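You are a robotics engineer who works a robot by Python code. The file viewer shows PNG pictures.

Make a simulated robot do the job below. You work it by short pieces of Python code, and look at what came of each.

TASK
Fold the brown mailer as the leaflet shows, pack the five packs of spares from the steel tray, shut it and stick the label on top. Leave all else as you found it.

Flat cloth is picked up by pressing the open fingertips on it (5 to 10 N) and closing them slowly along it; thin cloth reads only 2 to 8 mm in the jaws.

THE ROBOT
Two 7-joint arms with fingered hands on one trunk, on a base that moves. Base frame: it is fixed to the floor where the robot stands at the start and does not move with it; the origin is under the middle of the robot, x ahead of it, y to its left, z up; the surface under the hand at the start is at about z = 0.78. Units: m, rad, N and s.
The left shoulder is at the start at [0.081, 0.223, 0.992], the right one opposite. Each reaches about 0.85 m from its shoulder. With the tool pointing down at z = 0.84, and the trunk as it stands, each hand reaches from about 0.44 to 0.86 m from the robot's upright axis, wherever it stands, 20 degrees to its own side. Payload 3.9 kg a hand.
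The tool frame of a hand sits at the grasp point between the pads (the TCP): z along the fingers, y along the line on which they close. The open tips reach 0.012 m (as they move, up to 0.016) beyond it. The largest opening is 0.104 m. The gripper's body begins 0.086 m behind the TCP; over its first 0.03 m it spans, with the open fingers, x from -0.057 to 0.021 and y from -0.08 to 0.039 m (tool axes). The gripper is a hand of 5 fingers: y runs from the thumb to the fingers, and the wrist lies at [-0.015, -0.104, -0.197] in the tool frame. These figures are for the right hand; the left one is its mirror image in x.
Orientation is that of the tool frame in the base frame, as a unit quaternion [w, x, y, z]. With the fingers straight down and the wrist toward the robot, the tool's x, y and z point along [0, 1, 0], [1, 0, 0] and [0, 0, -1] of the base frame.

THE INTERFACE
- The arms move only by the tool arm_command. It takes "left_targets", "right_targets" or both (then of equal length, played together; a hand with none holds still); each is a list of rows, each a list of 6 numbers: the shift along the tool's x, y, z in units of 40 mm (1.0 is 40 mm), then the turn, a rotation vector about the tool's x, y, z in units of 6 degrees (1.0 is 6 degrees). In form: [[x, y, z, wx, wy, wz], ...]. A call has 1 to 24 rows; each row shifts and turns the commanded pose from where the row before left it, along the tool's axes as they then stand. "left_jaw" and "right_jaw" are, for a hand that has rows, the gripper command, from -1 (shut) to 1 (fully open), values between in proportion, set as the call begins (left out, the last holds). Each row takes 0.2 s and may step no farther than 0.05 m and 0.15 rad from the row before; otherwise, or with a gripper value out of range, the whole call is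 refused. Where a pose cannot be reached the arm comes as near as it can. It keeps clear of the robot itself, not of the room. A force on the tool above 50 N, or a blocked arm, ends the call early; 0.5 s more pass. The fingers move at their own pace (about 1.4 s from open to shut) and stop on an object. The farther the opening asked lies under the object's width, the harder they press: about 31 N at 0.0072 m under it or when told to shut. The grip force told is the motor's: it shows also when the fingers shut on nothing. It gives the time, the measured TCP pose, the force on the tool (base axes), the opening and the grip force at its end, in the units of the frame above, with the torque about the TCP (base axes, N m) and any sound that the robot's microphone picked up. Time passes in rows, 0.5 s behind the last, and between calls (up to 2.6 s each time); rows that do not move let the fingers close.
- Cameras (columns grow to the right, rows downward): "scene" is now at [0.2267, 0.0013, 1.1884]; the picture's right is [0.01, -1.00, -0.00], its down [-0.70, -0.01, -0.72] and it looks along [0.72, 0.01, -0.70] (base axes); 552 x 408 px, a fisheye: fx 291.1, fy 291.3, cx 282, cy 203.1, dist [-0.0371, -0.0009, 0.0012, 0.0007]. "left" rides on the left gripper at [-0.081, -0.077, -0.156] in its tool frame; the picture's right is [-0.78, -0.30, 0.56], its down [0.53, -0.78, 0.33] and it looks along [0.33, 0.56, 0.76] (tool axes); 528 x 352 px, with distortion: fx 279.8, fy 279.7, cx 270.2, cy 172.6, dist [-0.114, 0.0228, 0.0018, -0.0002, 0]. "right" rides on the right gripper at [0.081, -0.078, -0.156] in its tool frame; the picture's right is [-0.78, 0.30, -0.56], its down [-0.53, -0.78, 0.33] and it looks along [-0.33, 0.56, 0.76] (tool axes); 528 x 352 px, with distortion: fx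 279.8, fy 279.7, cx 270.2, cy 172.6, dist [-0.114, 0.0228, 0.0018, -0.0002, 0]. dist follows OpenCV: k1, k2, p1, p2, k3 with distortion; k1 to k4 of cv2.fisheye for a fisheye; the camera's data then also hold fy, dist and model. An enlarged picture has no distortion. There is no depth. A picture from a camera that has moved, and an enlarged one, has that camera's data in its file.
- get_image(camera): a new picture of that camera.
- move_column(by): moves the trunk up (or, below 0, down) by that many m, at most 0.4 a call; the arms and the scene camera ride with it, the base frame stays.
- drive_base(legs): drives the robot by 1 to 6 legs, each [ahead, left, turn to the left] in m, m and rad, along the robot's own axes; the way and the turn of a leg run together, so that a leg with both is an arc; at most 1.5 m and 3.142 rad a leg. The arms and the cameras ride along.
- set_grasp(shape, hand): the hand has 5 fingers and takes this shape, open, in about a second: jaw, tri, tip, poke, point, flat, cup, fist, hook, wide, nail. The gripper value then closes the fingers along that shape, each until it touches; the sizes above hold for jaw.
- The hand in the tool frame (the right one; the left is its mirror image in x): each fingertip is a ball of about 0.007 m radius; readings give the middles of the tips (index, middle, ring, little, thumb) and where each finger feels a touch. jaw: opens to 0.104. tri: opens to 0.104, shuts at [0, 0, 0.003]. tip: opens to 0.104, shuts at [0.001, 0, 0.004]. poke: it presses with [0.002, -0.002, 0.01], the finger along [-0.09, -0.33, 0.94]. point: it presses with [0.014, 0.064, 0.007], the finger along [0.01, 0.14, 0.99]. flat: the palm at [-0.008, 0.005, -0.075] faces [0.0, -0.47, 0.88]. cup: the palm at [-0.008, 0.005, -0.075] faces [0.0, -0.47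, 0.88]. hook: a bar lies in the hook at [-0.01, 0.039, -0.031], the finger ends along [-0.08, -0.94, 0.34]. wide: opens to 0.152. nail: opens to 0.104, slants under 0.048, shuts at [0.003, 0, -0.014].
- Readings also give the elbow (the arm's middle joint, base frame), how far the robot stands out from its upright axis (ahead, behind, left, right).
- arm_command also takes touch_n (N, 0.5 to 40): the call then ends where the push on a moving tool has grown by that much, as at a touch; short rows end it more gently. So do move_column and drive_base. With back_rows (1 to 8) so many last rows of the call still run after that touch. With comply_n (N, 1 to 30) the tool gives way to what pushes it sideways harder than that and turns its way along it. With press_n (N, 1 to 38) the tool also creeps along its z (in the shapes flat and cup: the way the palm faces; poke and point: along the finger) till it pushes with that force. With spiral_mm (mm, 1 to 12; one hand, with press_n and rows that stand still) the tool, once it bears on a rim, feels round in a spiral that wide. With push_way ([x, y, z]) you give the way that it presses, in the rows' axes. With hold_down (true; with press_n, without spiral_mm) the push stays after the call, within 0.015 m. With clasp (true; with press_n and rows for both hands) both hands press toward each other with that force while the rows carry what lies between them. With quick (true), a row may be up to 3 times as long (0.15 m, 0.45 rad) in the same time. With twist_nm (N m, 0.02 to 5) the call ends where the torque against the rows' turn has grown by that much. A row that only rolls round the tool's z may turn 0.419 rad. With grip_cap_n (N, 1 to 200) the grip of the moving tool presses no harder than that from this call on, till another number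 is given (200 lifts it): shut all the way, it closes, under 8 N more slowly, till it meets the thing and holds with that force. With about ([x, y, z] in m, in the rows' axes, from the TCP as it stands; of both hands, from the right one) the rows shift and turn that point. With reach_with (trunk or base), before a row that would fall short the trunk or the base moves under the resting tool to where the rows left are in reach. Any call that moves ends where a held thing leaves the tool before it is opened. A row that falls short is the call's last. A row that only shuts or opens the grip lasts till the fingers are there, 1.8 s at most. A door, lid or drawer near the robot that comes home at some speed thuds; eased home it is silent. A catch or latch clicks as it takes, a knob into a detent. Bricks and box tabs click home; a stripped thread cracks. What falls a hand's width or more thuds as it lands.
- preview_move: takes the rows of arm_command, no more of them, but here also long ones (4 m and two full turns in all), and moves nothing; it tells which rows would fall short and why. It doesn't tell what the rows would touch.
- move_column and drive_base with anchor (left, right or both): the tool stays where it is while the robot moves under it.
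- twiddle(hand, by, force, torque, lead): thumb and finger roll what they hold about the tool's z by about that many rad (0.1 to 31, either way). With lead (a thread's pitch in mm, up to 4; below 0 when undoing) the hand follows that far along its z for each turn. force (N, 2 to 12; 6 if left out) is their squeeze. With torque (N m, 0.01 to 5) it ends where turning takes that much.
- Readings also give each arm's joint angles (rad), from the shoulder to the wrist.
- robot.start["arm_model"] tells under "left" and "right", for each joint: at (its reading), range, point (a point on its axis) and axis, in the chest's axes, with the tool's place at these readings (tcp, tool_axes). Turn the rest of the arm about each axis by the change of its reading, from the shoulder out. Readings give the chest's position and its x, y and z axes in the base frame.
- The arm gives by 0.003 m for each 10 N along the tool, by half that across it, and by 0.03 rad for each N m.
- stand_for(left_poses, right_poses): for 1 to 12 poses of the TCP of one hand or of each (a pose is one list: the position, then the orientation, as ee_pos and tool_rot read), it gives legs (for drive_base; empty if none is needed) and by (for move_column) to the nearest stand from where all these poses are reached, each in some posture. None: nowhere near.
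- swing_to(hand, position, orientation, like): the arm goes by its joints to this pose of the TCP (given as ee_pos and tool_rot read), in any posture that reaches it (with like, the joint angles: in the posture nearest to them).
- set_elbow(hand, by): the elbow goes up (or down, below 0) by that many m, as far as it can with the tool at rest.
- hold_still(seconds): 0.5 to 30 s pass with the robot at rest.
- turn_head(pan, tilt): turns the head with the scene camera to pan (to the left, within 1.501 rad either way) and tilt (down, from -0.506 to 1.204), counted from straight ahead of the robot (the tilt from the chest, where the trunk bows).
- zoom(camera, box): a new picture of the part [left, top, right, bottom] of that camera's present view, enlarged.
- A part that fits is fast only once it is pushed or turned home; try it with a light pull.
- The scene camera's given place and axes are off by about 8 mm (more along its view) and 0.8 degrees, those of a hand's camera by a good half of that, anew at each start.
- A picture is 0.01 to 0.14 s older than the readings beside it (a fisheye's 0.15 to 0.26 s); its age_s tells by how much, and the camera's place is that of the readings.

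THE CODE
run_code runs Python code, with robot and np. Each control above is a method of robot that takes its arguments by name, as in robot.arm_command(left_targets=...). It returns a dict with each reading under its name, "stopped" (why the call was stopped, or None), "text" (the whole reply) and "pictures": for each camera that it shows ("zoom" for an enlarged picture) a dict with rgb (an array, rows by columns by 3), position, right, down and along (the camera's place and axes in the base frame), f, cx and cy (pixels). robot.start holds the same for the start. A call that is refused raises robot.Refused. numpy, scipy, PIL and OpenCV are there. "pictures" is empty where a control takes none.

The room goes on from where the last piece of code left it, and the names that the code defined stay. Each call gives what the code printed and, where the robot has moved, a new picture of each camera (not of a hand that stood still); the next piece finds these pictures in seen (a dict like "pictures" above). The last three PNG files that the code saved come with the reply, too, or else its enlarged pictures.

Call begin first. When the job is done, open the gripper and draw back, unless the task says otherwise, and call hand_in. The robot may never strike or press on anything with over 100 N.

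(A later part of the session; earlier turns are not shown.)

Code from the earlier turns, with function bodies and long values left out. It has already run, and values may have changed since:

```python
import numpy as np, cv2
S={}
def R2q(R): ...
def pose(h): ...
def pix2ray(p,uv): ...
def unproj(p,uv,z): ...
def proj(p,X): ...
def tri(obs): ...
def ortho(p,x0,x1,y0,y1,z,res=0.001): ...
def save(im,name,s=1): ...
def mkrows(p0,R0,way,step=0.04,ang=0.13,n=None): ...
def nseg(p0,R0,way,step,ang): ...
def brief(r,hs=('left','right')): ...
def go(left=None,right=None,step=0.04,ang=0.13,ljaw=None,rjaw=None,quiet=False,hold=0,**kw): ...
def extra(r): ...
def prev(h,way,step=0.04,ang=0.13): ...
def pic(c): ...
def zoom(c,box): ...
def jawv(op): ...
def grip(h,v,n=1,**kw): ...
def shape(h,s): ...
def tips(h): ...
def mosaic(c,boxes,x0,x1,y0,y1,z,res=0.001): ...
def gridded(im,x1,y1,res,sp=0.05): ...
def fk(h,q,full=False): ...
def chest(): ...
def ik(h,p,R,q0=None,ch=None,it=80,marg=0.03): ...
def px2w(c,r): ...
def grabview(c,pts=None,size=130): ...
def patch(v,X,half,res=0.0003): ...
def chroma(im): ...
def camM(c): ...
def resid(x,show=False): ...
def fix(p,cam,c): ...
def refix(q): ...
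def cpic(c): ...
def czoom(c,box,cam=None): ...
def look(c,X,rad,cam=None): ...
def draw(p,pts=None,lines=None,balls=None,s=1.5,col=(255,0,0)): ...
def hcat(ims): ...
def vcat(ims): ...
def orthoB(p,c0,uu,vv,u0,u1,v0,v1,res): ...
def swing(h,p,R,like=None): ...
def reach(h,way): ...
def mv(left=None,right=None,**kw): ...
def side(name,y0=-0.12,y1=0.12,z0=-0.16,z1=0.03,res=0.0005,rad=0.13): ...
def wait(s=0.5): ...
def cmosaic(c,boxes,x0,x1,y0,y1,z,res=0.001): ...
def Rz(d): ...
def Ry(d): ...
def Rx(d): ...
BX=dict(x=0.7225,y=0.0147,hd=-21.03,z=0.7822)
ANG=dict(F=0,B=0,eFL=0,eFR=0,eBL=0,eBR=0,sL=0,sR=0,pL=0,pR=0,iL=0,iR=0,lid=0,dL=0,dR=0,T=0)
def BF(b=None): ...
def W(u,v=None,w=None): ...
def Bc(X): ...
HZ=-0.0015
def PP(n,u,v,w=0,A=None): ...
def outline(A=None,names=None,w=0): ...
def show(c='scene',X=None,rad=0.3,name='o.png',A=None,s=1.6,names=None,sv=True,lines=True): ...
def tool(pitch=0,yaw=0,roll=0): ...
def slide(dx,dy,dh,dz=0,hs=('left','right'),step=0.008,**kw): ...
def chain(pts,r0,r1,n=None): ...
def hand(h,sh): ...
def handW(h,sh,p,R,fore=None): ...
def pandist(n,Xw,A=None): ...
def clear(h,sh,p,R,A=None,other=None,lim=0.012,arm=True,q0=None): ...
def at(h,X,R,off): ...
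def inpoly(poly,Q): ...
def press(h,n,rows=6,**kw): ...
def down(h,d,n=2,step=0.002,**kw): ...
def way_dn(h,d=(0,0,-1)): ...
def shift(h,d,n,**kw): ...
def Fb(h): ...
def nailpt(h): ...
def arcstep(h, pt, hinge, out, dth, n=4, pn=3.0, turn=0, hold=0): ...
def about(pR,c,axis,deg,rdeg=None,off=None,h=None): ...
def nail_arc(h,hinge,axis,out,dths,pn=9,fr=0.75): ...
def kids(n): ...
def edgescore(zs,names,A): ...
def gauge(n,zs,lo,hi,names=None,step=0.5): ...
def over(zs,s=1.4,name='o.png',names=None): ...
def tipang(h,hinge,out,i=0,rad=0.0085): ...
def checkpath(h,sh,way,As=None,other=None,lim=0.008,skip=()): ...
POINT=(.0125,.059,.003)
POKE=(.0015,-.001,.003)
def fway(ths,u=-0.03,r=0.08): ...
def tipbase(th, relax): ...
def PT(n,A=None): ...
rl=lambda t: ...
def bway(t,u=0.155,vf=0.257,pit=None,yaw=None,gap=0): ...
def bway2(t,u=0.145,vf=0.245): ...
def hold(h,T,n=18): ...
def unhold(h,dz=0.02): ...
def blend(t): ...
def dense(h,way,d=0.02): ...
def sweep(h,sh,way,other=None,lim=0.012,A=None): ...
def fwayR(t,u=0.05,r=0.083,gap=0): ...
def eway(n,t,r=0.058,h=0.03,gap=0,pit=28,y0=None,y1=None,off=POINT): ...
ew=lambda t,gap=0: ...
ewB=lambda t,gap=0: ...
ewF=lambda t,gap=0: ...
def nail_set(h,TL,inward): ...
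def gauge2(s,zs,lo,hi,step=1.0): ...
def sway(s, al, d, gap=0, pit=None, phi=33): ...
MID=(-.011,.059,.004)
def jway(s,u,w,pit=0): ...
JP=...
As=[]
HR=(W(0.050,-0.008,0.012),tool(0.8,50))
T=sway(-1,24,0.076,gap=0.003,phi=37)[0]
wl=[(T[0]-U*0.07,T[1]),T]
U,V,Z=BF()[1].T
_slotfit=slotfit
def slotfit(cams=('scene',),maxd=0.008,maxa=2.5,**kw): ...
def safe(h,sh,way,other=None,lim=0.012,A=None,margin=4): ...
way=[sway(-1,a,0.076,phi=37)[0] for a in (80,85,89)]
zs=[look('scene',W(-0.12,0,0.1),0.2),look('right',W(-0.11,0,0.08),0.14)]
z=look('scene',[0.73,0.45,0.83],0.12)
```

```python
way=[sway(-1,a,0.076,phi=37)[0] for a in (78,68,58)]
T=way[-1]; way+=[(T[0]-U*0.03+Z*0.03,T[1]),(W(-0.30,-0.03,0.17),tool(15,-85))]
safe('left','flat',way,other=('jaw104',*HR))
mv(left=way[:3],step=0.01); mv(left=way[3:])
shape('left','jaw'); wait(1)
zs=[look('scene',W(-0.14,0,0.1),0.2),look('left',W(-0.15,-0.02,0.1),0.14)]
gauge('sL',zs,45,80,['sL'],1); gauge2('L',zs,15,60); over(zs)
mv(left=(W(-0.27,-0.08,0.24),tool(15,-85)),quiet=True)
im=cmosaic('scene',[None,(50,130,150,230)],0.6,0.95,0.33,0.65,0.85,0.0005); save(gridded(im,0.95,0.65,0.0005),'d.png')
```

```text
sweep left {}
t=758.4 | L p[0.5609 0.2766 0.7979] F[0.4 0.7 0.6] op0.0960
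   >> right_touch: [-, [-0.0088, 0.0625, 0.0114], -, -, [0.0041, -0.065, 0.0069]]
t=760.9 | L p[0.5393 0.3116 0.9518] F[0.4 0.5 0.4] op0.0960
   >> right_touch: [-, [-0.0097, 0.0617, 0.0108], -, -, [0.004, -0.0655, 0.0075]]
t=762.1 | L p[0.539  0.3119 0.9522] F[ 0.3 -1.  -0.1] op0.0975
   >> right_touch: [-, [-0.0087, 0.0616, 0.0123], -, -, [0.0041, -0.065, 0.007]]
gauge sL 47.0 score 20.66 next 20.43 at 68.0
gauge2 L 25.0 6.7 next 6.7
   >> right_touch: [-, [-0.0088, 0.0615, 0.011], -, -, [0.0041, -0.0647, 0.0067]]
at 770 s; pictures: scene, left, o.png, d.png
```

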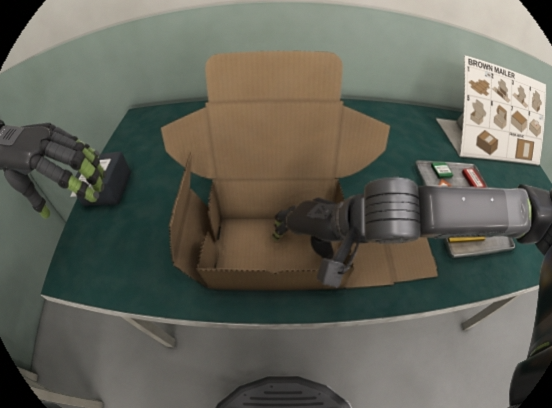

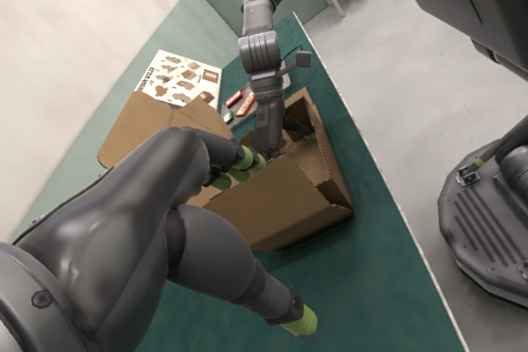

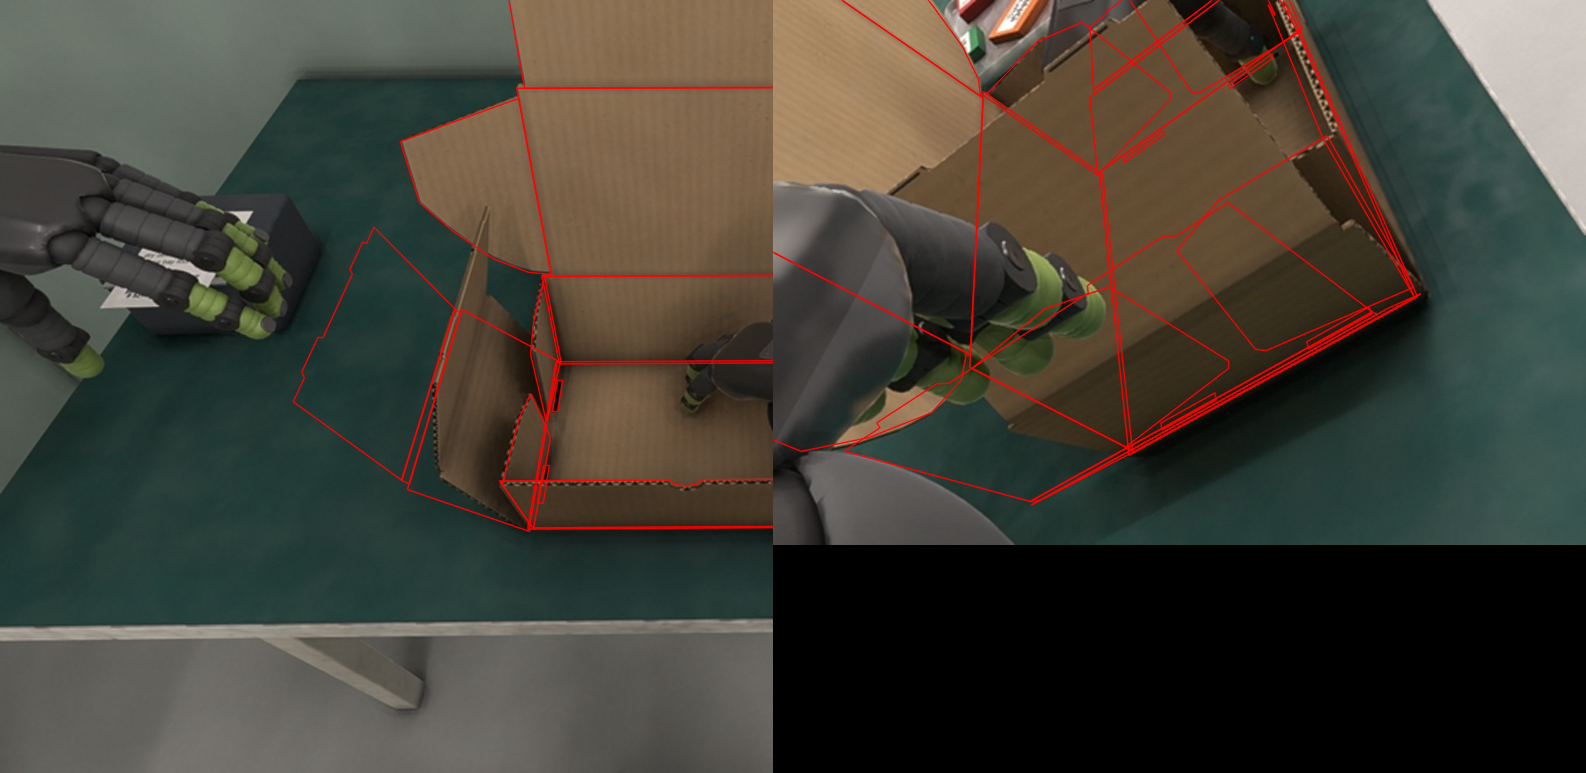

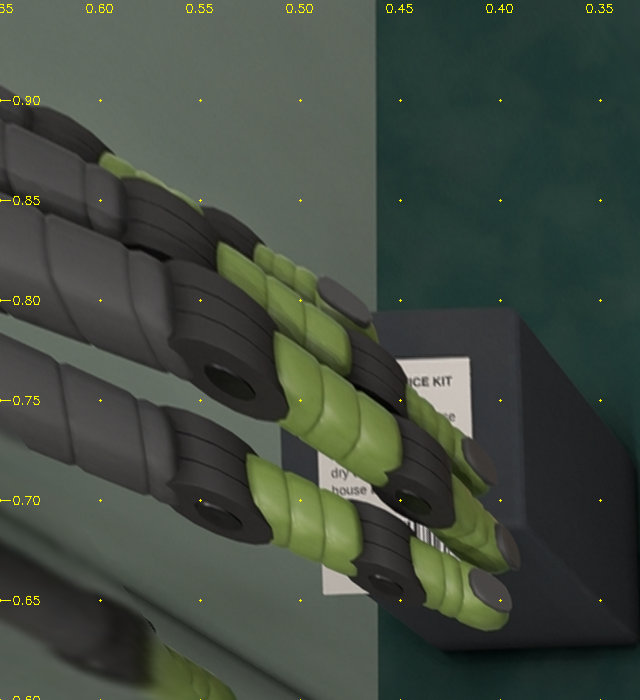

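```python
ANG['pL']=ANG['iL']=20
gauge('sL',zs,60,80,['sL','iL'],1); gauge2('L',zs,30,55)
T=jway(-1,0.165,0.155,20)
safe('left','jaw104',[(T[0]+Z*0.03-U*0.02,T[1]),T],other=('jaw104',*HR))
mv(left=[(T[0]+Z*0.03-U*0.02,T[1]),T],ljaw=1,step=0.02)
JP=[(0.14,0.157,18),(0.11,0.158,14),(0.085,0.15,9),(0.065,0.13,4),(0.052,0.105,0)]
mv(left=[jway(-1,*j) for j in JP],step=0.005,ang=0.04,touch_n=7,hold=2); print(Fb('left'),Bc(tips('left')))
ANG['sL']=88; ANG['pL']=ANG['iL']=45
zs=[look('scene',W(-0.09,0,0.08),0.16),look('left',W(-0.11,-0.04,0.08),0.1)]
over(zs)
```

```text
gauge sL 66.0 score 39.73 next 23.83 at 80.0
gauge2 L 40.0 22.7 next 13.9
sweep left {}
t=775.0 | L p[0.5593 0.2345 0.9226] F[0.1 0.  0.1] op0.0975
   >> right_touch: [-, [-0.0093, 0.0611, 0.0119], -, -, [0.0039, -0.0646, 0.0076]]
t=783.5 | L p[0.5582 0.1233 0.8916] F[-0.2 -0.3  1.9] op0.0980
   >> left_touch: [-, [0.0081, 0.0621, 0.0121], -, -, -]
   >> right_touch: [-, [-0.0082, 0.0619, 0.0111], -, -, [0.0037, -0.065, 0.0075]]
[ 0.3002 -0.1997  1.9   ] [[-0.0534 -0.0174  0.1056]
 [-0.0517 -0.0007  0.1049]
 [-0.0507  0.0168  0.1092]
 [-0.0539  0.0318  0.1286]
 [-0.1705 -0.0113  0.1083]]
at 786 s; pictures: scene, left, o.png
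```

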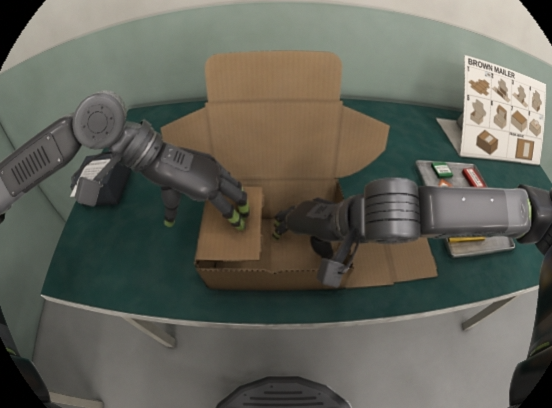

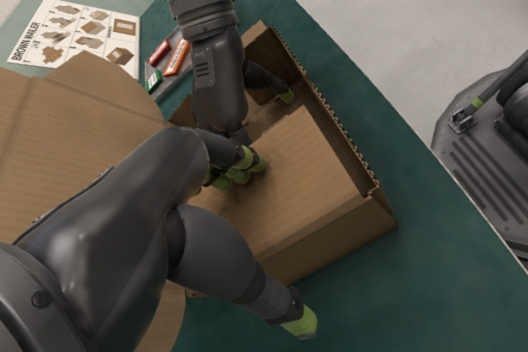

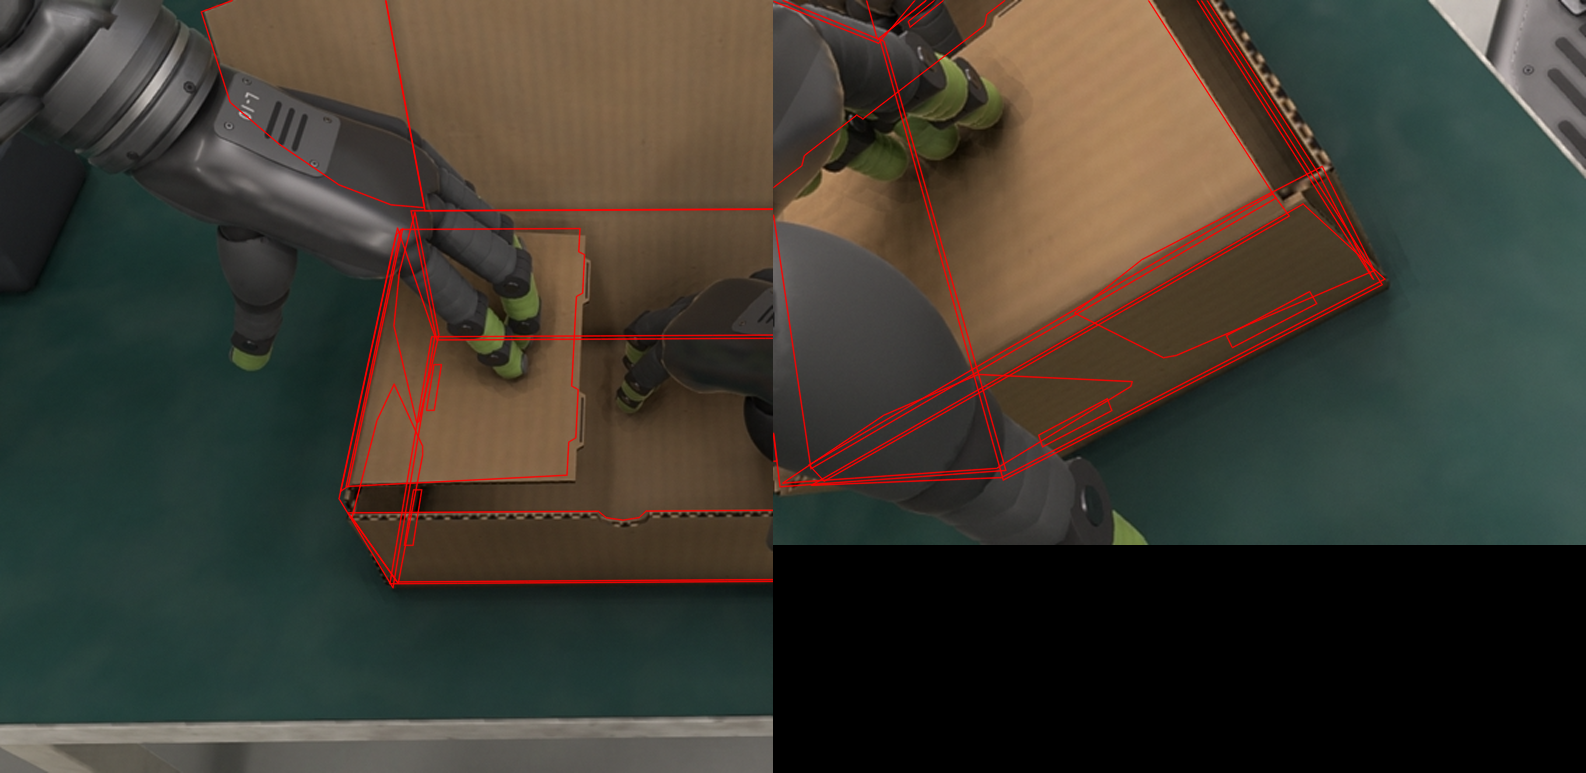

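```python
JP=[(0.052,0.09,0),(0.053,0.075,0),(0.055,0.058,0),(0.057,0.042,0)]
mv(left=[jway(-1,*j) for j in JP],step=0.004,ang=0.04,touch_n=9,hold=2); print(Fb('left'),Bc(tips('left')))
ANG['sL']=89; ANG['pL']=ANG['iL']=70
zs=[look('scene',W(-0.09,0,0.06),0.15),look('left',W(-0.11,-0.05,0.08),0.08),look('right',W(-0.08,0,0.03),0.1)]
save(vcat([hcat([draw(zs[0],s=1.3),draw(zs[1],s=1.5)]),draw(zs[2],s=1.5)]),'o.png')
```

```text
t=792.1 | L p[0.5598 0.1259 0.8447] F[ 0.2 -2.   3.8] op0.0973 STOP:stopped in row 16 (left hand): the force on the tool changed by as much as was asked; the commanded pose now lies on the row's line, as far along as the tool got
   off left 0.0160 m 0.9 deg
   >> left_touch: [[-0.0066, 0.0536, 0.0069], [0.0111, 0.0551, 0.0094], -, -, -]
   >> right_touch: [-, [-0.0087, 0.062, 0.0118], -, -, [0.0039, -0.0647, 0.0075]]
[1.9998 0.2017 3.8   ] [[-0.0557 -0.0164  0.0596]
 [-0.0543  0.0009  0.0586]
 [-0.0533  0.0184  0.0629]
 [-0.0567  0.0335  0.0822]
 [-0.1731 -0.0097  0.0608]]
at 795 s; pictures: scene, left, o.png
```

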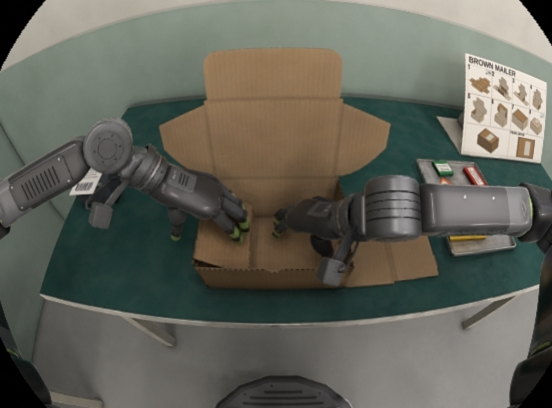

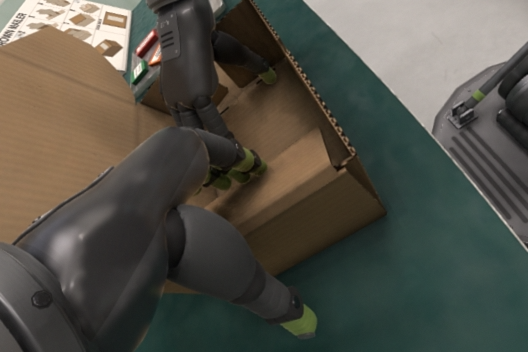

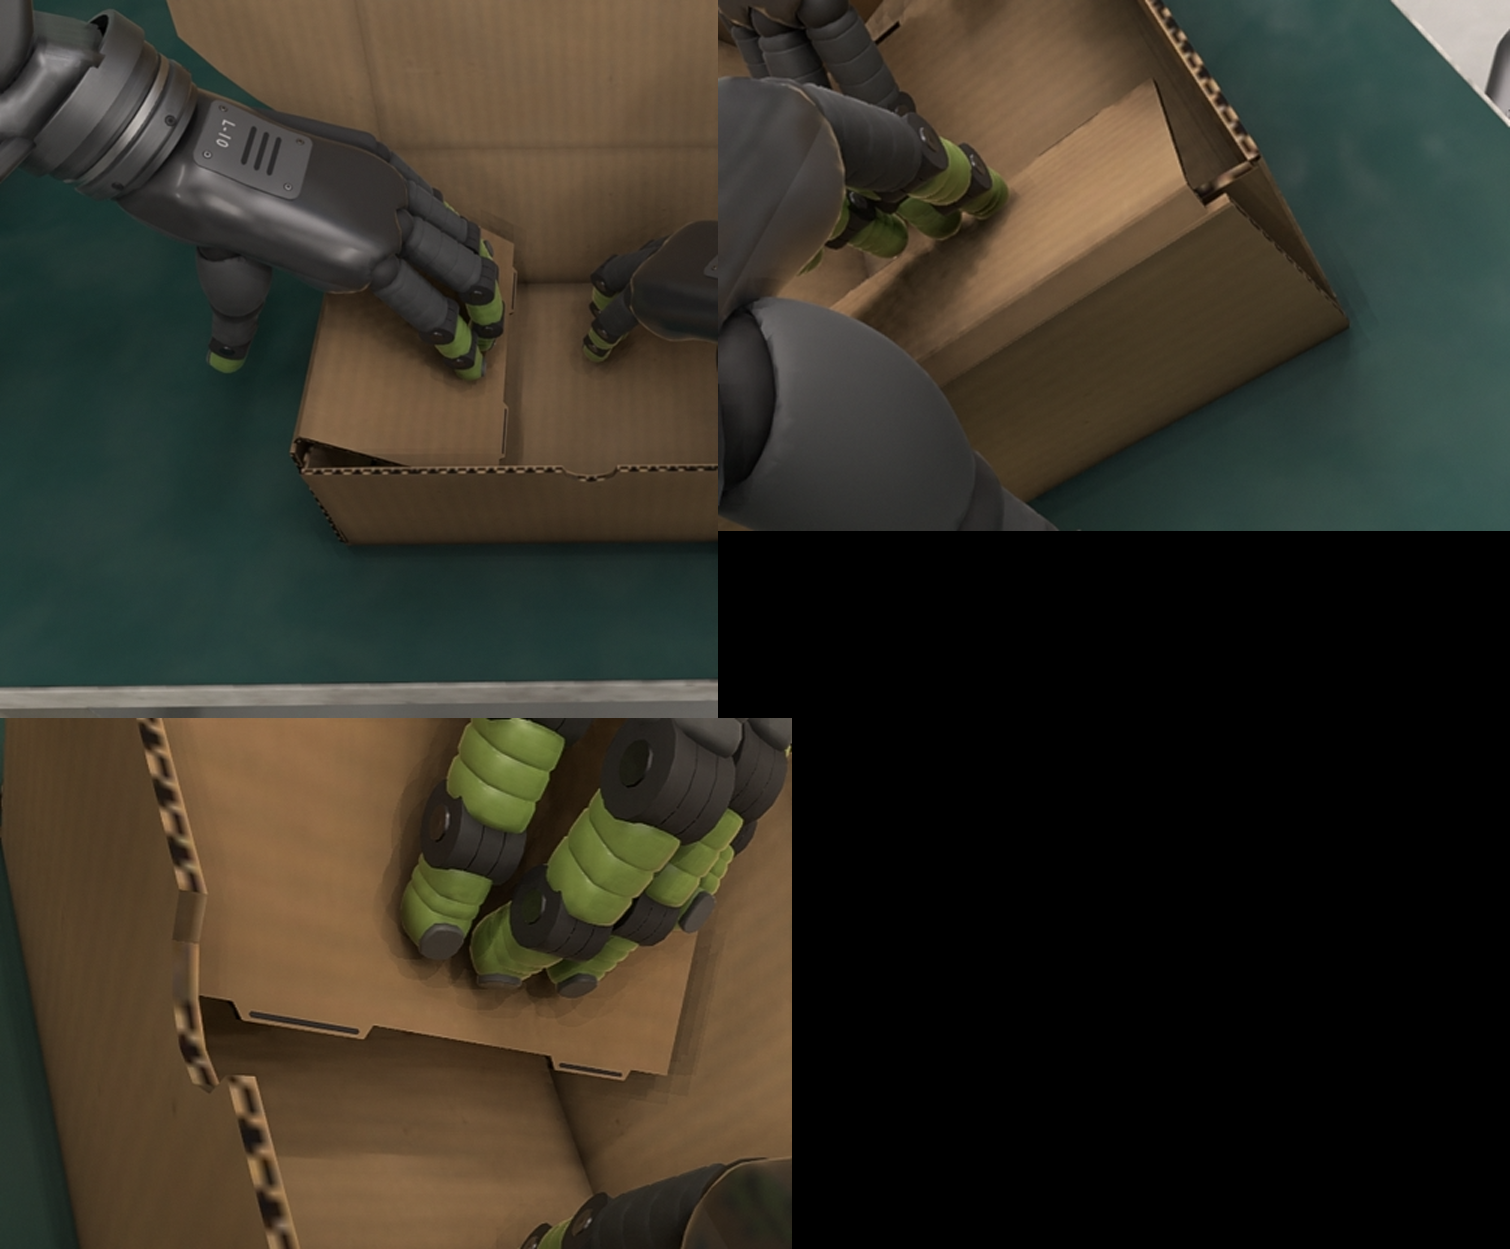

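```python
Rj=tool(0,-90); ims=[]
for op,w in ((0.075,0.050),(0.05,0.043),(0.028,0.040)):
    r=go(left=(W(-0.1145,-0.011,w),Rj),step=0.003,ljaw=jawv(op),grip_cap_n=18,hold=4)
    print(op,Fb('left'),S['left_finger_force'],Bc(tips('left'))[[1,4]].tolist())
    ims.append(hcat([look('scene',W(-0.09,0,0.06),0.13)['rgb'],look('right',W(-0.09,0,0.03),0.1)['rgb']]))
    if np.linalg.norm(Fb('left'))>12: break
save(vcat(ims),'o.png')
```

```text
t=799.2 | L p[0.5587 0.1269 0.8417] F[-1.  -4.4 18.2] op0.0967
   off left 0.0087 m 1.1 deg
   >> left_touch: [[-0.0046, 0.0524, 0.0071], [0.0112, 0.0531, 0.008], [0.0283, 0.0476, 0.0035], -, -]
   >> right_touch: [-, [-0.0086, 0.0623, 0.012], -, -, [0.0027, -0.0654, 0.0079]]
0.075 [ 4.4009 -0.9962 18.2   ] 4.9 [[-0.05697947077466826, -0.0008851297773758047, 0.05604614260102325], [-0.16189211892702174, -0.010642915311333956, 0.05293778626145018]]
at 802 s; pictures: scene, left, o.png
```

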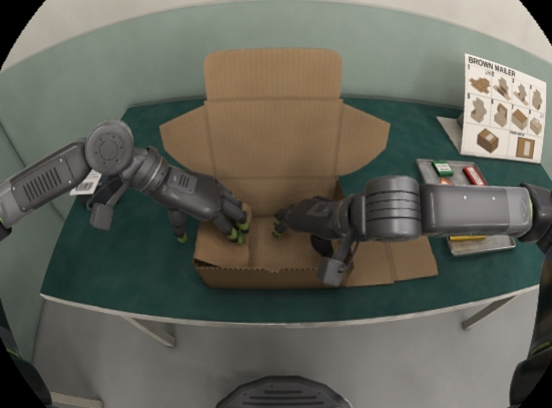

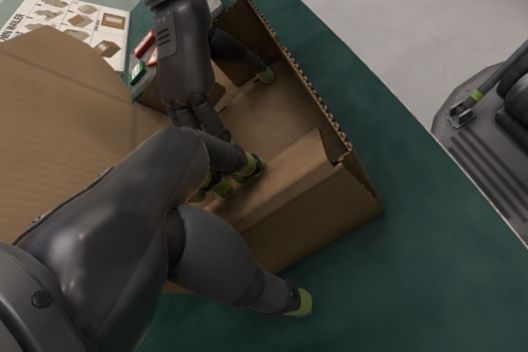

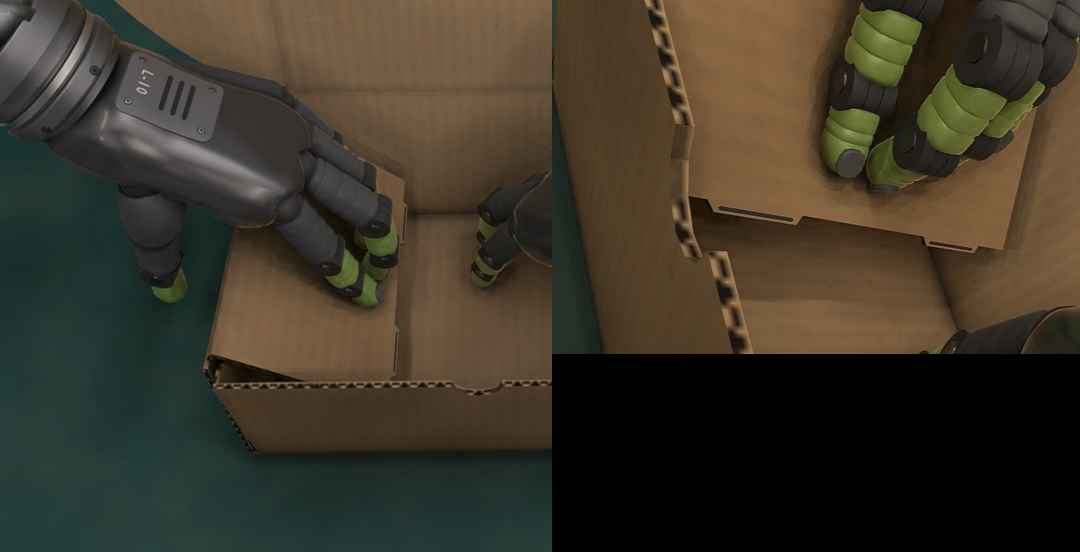

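```python
z1=look('scene',W(-0.113,-0.075,0.09),0.03); z2=look('left',W(-0.113,-0.075,0.09),0.025)
shift('left',Z*0.007,3,hold=2); print(Fb('left'))
z3=look('scene',W(-0.113,-0.075,0.09),0.03); z4=look('left',W(-0.113,-0.075,0.09),0.025)
save(vcat([hcat([draw(z1,s=1.3),draw(z2,s=1.6)]),hcat([draw(z3,s=1.3),draw(z4,s=1.6)])]),'o.png')
zs=[look('scene',W(0,0.03,0.12),0.28)]
gauge('B',zs,75,96,['dL','dR','T']); gauge('F',zs,78,96,['F'])
save(zs[0]['rgb'],'o2.png')
```

```text
t=806.8 | L p[0.5582 0.1275 0.845 ] F[ 1.2 -6.4  8. ] op0.0971
   >> left_touch: [[-0.0052, 0.0517, 0.007], [0.0108, 0.0537, 0.0084], [0.028, 0.049, 0.0038], -, -]
   >> right_touch: [-, [-0.0097, 0.0622, 0.0106], -, -, [0.0038, -0.0647, 0.0079]]
[6.399  1.2056 8.    ]
gauge B 80.5 score 46.18 next 21.59 at 76.0
gauge F 84.0 score 17.36 next 10.85 at 88.5
at 811 s; pictures: scene, o.png, o2.png
```

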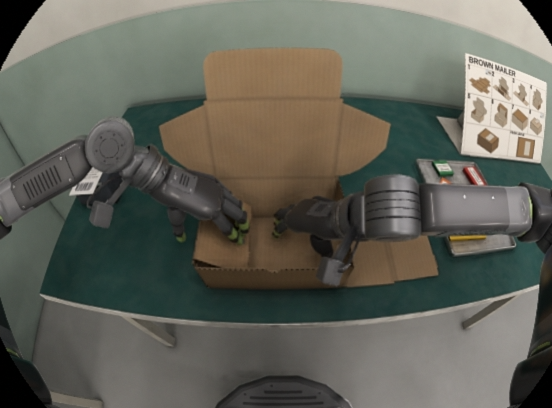

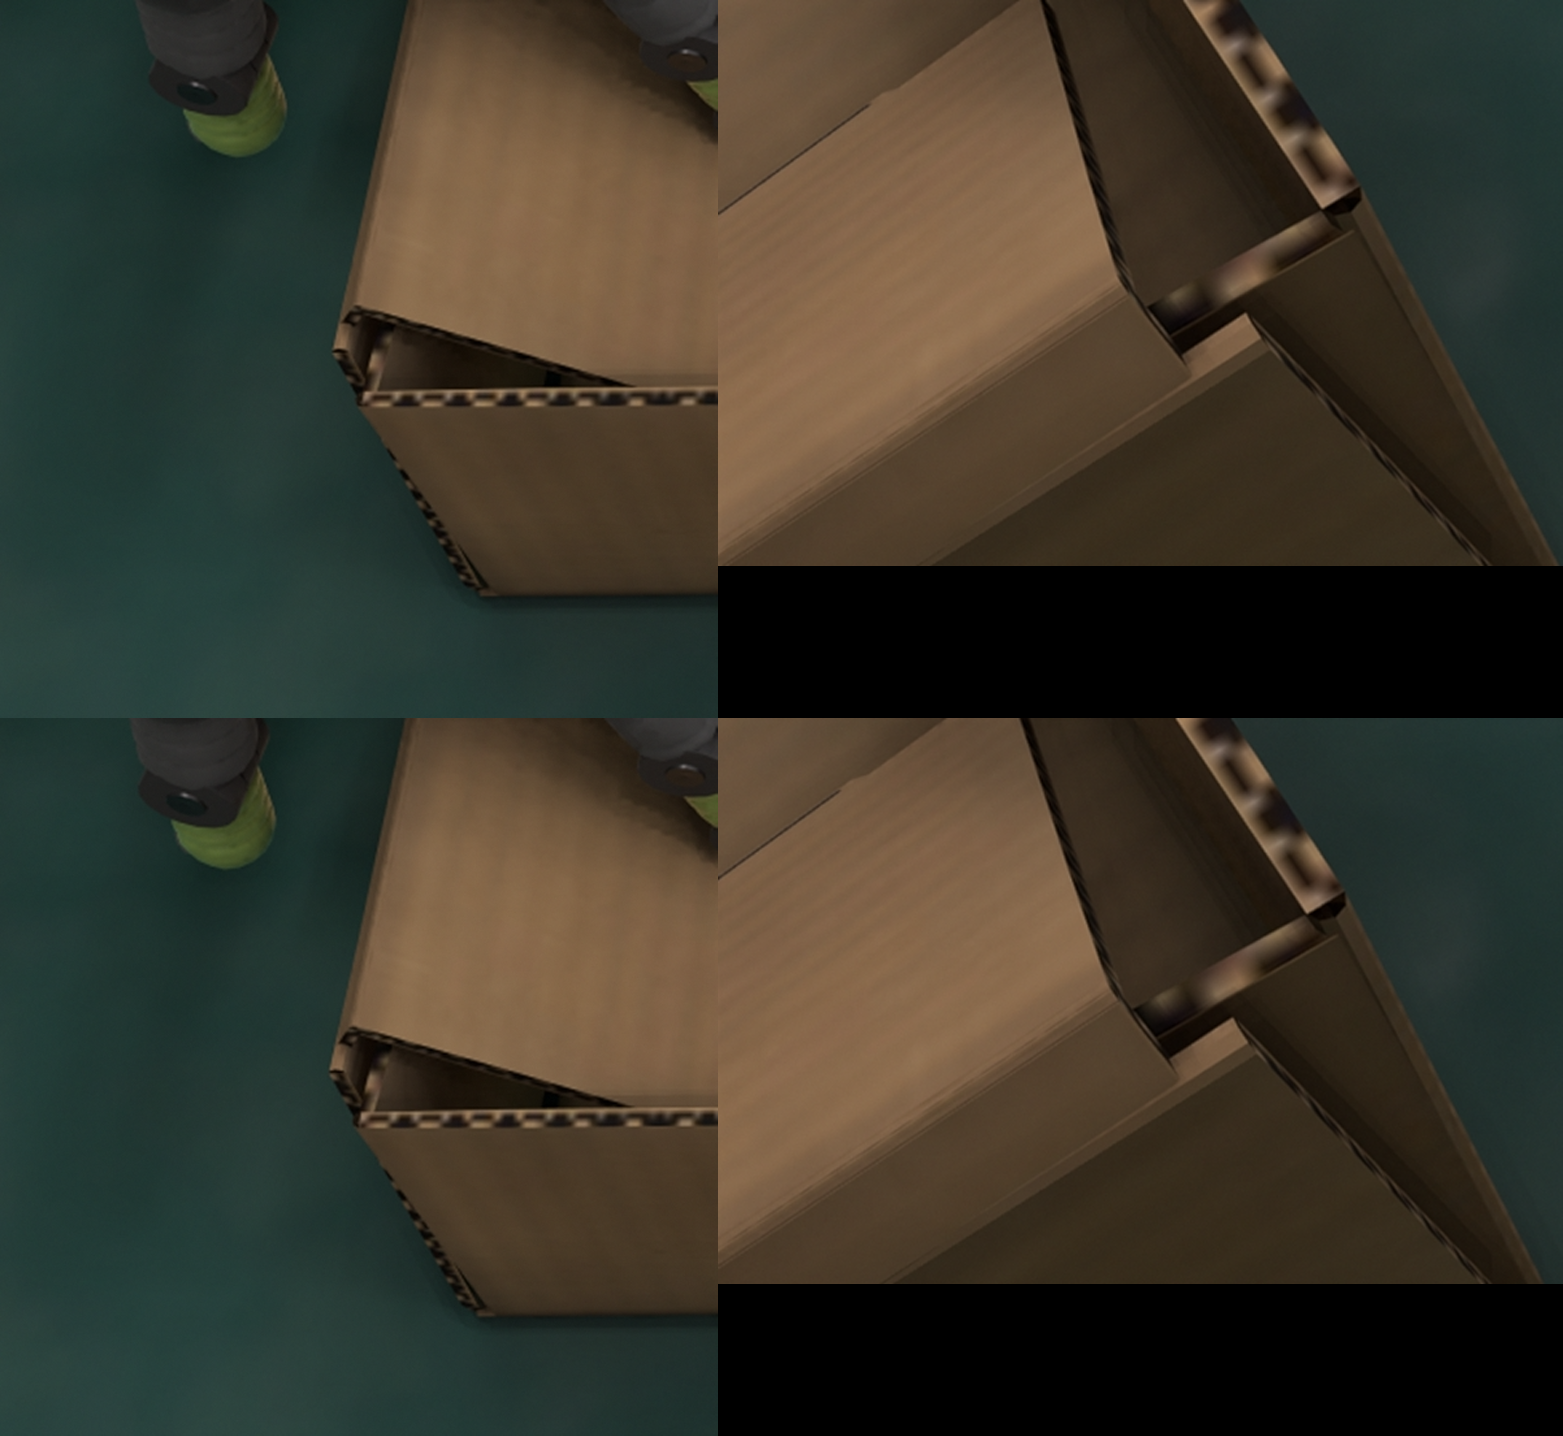

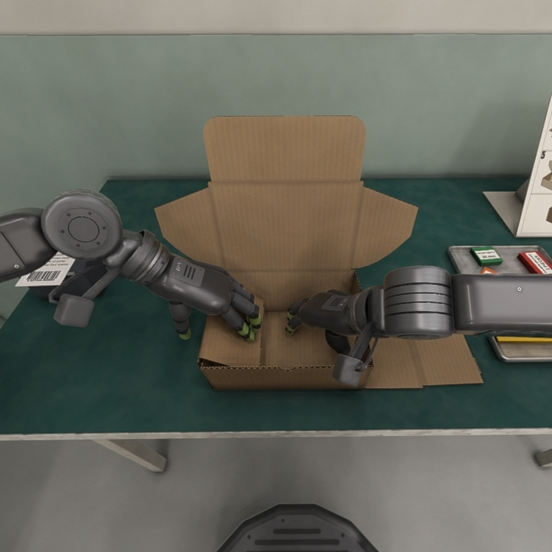

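```python
p,R=pose('left')
go(left=[(p+Z*0.02,None),(p+Z*0.05,None),(p+Z*0.085-U*0.01,None),(p+Z*0.11-U*0.04,None)],step=0.008,ljaw=1,grip_cap_n=200)
mv(left=(W(-0.27,-0.0,0.13),tool(22,-95)))
zs=[look('scene',W(-0.11,0.0,0.08),0.13),look('left',W(-0.12,0.0,0.08),0.12)]
gauge('sL',zs,55,92,['sL'],1); gauge2('L',zs,60,130); over(zs)
z1=look('scene',W(-0.113,0.07,0.09),0.04); z2=look('right',W(-0.1,0.03,0.06),0.09)
save(hcat([draw(z1,s=1.3),draw(z2,s=1.6)]),'o2.png')
```

```text
t=817.8 | L p[0.5565 0.1674 0.9508] F[ 0.3 -0.4 -0.5] op0.0952
   off left 0.0045 m 1.3 deg
   >> right_touch: [-, [-0.0092, 0.0615, 0.0118], -, -, [0.0031, -0.0646, 0.0077]]
t=819.9 | L p[0.5732 0.2829 0.9131] F[-0.3 -0.7 -0.5] op0.0951
   off left 0.0032 m 0.4 deg
   >> right_touch: [-, [-0.0097, 0.0619, 0.0126], -, -, [0.0035, -0.0652, 0.0078]]
gauge sL 66.0 score 19.67 next 14.63 at 71.0
gauge2 L 103.0 21.1 next 11.9
at 825 s; pictures: scene, left, o.png, o2.png
```

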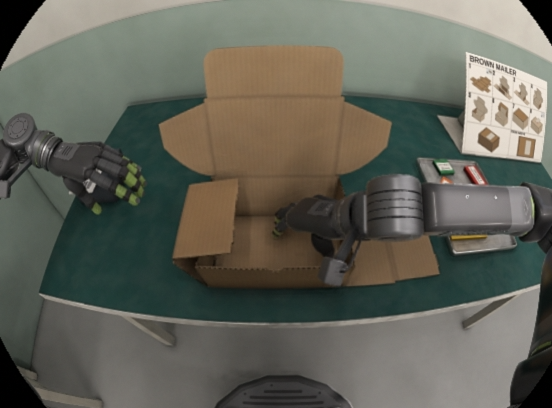

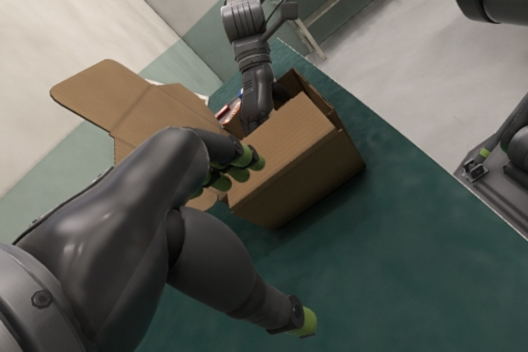

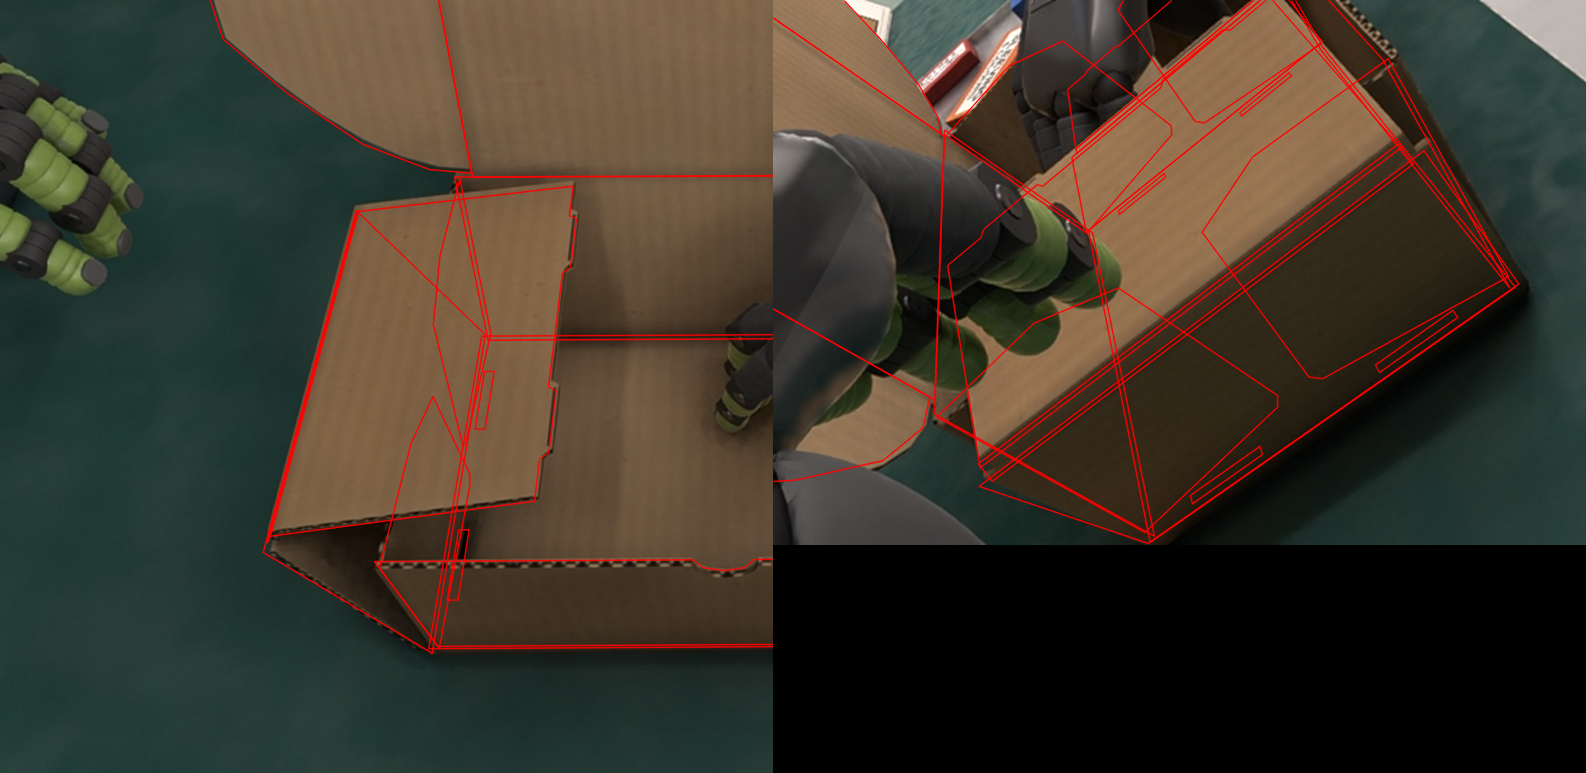

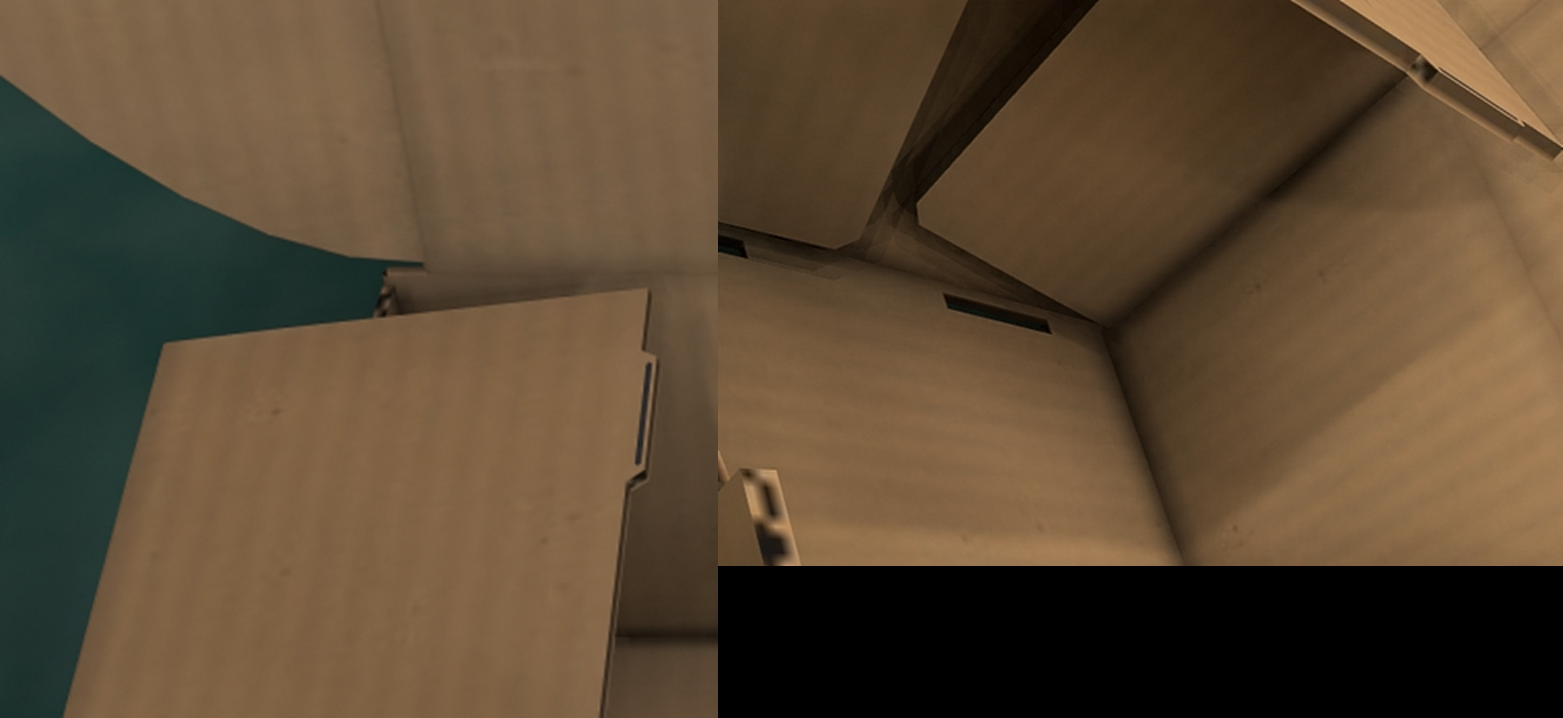

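```python
ANG.update(pL=15,iL=88,B=80.5,F=84)
shape('left','point'); wait(1)
def bwayL(t,gap=0): return at('left',PP('dL',-0.15,0.255,-0.0105-gap,dict(B=t)),tool(35,-100),POINT)
T=bwayL(80,0.012); wl=[(T[0]-U*0.07,T[1]),T]
safe('left','point',[(W(-0.33,0.05,0.17),tool(30,-100))]+wl,other=('jaw104',*HR))
print(clear('right','jaw104',*pose('right'),A=dict(B=91),lim=0.012)[0])
mv(left=[(W(-0.33,0.05,0.17),tool(30,-100))]+wl[:1]); mv(left=T,step=0.015)
mv(left=[bwayL(t) for t in (82,85,88,90.5)],step=0.005,hold=2); print(Fb('left'))
zs=[look('scene',W(0,0.03,0.12),0.28)]; gauge('B',zs,75,96,['dR','T'])
mv(left=[bwayL(t) for t in (88,85,82)]+[T],step=0.005); 
zs=[look('scene',W(0,0.03,0.12),0.28)]; gauge('B',zs,75,96,['dL','dR','T']); over(zs)
```

```text
t=828.7 | L p[0.573  0.283  0.9134] F[ 0.   0.2 -0.3] op0.0000
   >> right_touch: [-, [-0.0091, 0.0621, 0.0118], -, -, [0.0026, -0.0644, 0.0078]]
sweep left {}
{'base:f2': 4.2, 'base:f1': 0.1, 'base:thumb': -1.1, 'base:f0': 1.0, 'B:f3': 4.2, 'eFR:thumb': 11.8, 'table:f2': 7.2, 'table:f1': 3.1, 'table:thumb': 1.9, 'table:f0': 4.0}
t=833.0 | L p[0.7184 0.2782 0.9219] F[-0.1 -0.4  0. ] op0.0000
   >> right_touch: [-, [-0.0094, 0.0625, 0.0124], -, -, [0.003, -0.0644, 0.0084]]
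t=835.2 | L p[0.72   0.2121 0.9231] F[0.3 0.7 0.1] op0.0000
   >> right_touch: [-, [-0.009, 0.0621, 0.0107], -, -, [0.0043, -0.0656, 0.0071]]
t=838.6 | L p[0.6746 0.2078 0.9277] F[ 0.  -0.1 -0.2] op0.0000
   >> right_touch: [-, [-0.0091, 0.0612, 0.0109], -, -, [0.003, -0.0657, 0.0082]]
[ 0.1     0.0001 -0.2   ]
gauge B 91.5 score 29.59 next 5.26 at 96.0
t=843.2 | L p[0.7197 0.2095 0.9229] F[-0.4  0.3 -0.3] op0.0000
   >> right_touch: [-, [-0.0087, 0.062, 0.0107], -, -, [0.0031, -0.0656, 0.0082]]
gauge B 86.0 score 47.65 next 11.37 at 81.5
at 844 s; pictures: scene, left, o.png
```

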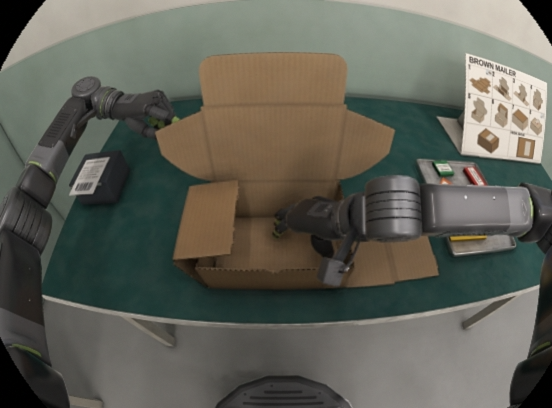

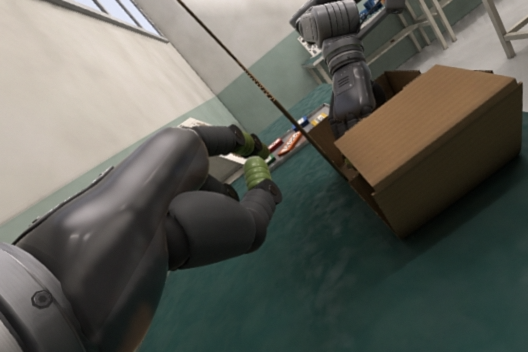

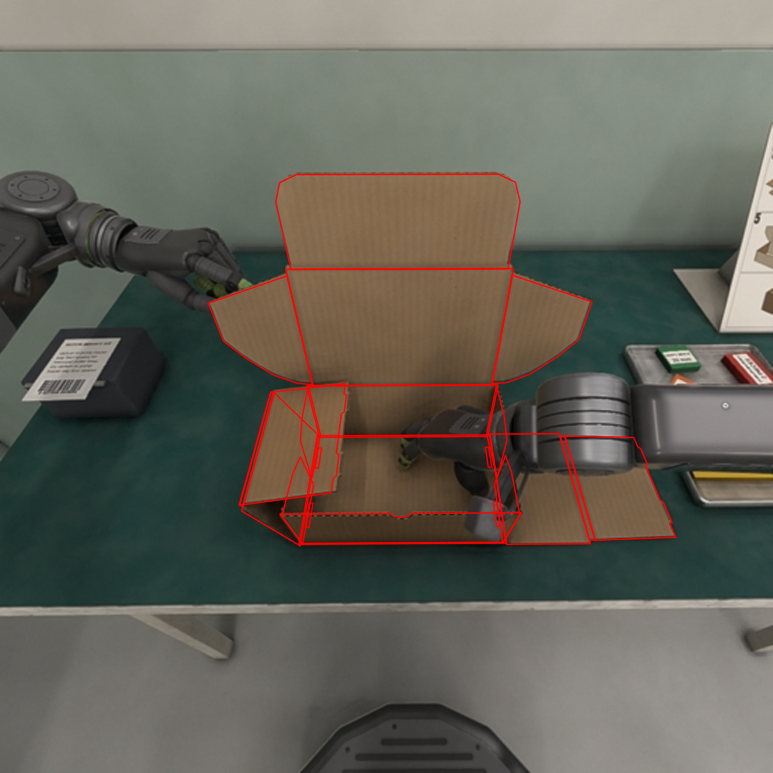

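```python
p,R=pose('left'); wl=[(p-U*0.08,None),(W(-0.30,-0.02,0.18),tool(20,-90))]
safe('left','point',wl,other=('jaw104',*HR)); mv(left=wl)
shape('left','poke'); wait(1)
def fwayL(t,u=-0.06,r=0.083,gap=0): return at('left',PP('F',u,-.0765-r,-0.0098-gap,dict(F=t)),tool(5,-82),POKE)
T=fwayL(83,gap=0.009); wl=[(T[0]-U*0.12+Z*0.1,T[1]),(T[0]+Z*0.08,T[1]),T]
safe('left','poke',wl+[fwayL(92)],other=('jaw104',*HR),A=dict(F=84))
mv(left=wl[:2]); mv(left=T,step=0.015)
mv(left=[fwayL(t) for t in (85,88,91.5)],step=0.004,hold=2); print(tipang('left',W(0,-.0765,HZ),-V),Fb('left'))
mv(left=[T],step=0.005); mv(left=[wl[1],(W(-0.22,-0.02,0.19),tool(5,-88))])
shape('left','jaw'); wait(1)
zs=[look('scene',W(0,0.03,0.10),0.25)]; gauge('B',zs,75,96,['dL','dR','T']); gauge('F',zs,80,96,['F']); over(zs)
```

```text
sweep left {}
t=849.0 | L p[0.5482 0.3157 0.9622] F[0.  0.1 0.6] op0.0000
   off left 0.0034 m 0.4 deg
   >> right_touch: [-, [-0.0096, 0.0621, 0.011], -, -, [0.0026, -0.0652, 0.0069]]
t=850.9 | L p[0.5485 0.3151 0.9627] F[ 0.8 -0.1  0.6] op0.0000
   >> right_touch: [-, [-0.0094, 0.0618, 0.0109], -, -, [0.003, -0.0636, 0.0076]]
sweep left {'F:f0': (-5.3, 20), 'iL:f2': (2.7, 19), 'iL:f3': (10.5, 18), 'F:thumb': (9.4, 20), 'iL:f1': (-1.4, 20), 'iL:thumb': (8.8, 20), 'iL:f0': (9.2, 20)}
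t=856.4 | L p[0.4688 0.0739 0.9434] F[0.4 0.5 0.3] op0.0000
   >> right_touch: [-, [-0.009, 0.0622, 0.0124], -, -, [0.0046, -0.065, 0.0084]]
t=858.8 | L p[0.4671 0.0718 0.8642] F[-0.6  0.6  0.1] op0.0000
   >> right_touch: [-, [-0.0096, 0.0621, 0.0119], -, -, [0.0031, -0.0636, 0.0082]]
t=861.8 | L p[0.489  0.0725 0.869 ] F[-0.6  0.1 -0.3] op0.0000
   >> left_touch: [[0.0045, 0.001, 0.0036], -, -, -, -]
   >> right_touch: [-, [-0.0089, 0.0616, 0.0109], -, -, [0.0027, -0.0648, 0.0076]]
(np.float64(91.11373403602568), np.float64(0.08492026043687305)) [-0.0995 -0.6001 -0.3   ]
t=863.9 | L p[0.4673 0.0729 0.863 ] F[-0.2  0.2  0.8] op0.0000
   >> right_touch: [-, [-0.0094, 0.0619, 0.0114], -, -, [0.003, -0.064, 0.0087]]
t=867.5 | L p[0.5519 0.2321 0.9753] F[-0.9  0.7  0.2] op0.0000
   off left 0.0031 m 0.2 deg
   >> right_touch: [-, [-0.0089, 0.0613, 0.0117], -, -, [0.0038, -0.065, 0.0071]]
t=868.7 | L p[0.5519 0.2323 0.9752] F[-0.2  0.3 -0.2] op0.0940
   >> right_touch: [-, [-0.0094, 0.0612, 0.0108], -, -, [0.0042, -0.0657, 0.007]]
gauge B 85.5 score 45.97 next 8.49 at 90.0
gauge F 88.0 score 15.89 next 9.37 at 96.0
at 872 s; pictures: scene, left, o.png
```

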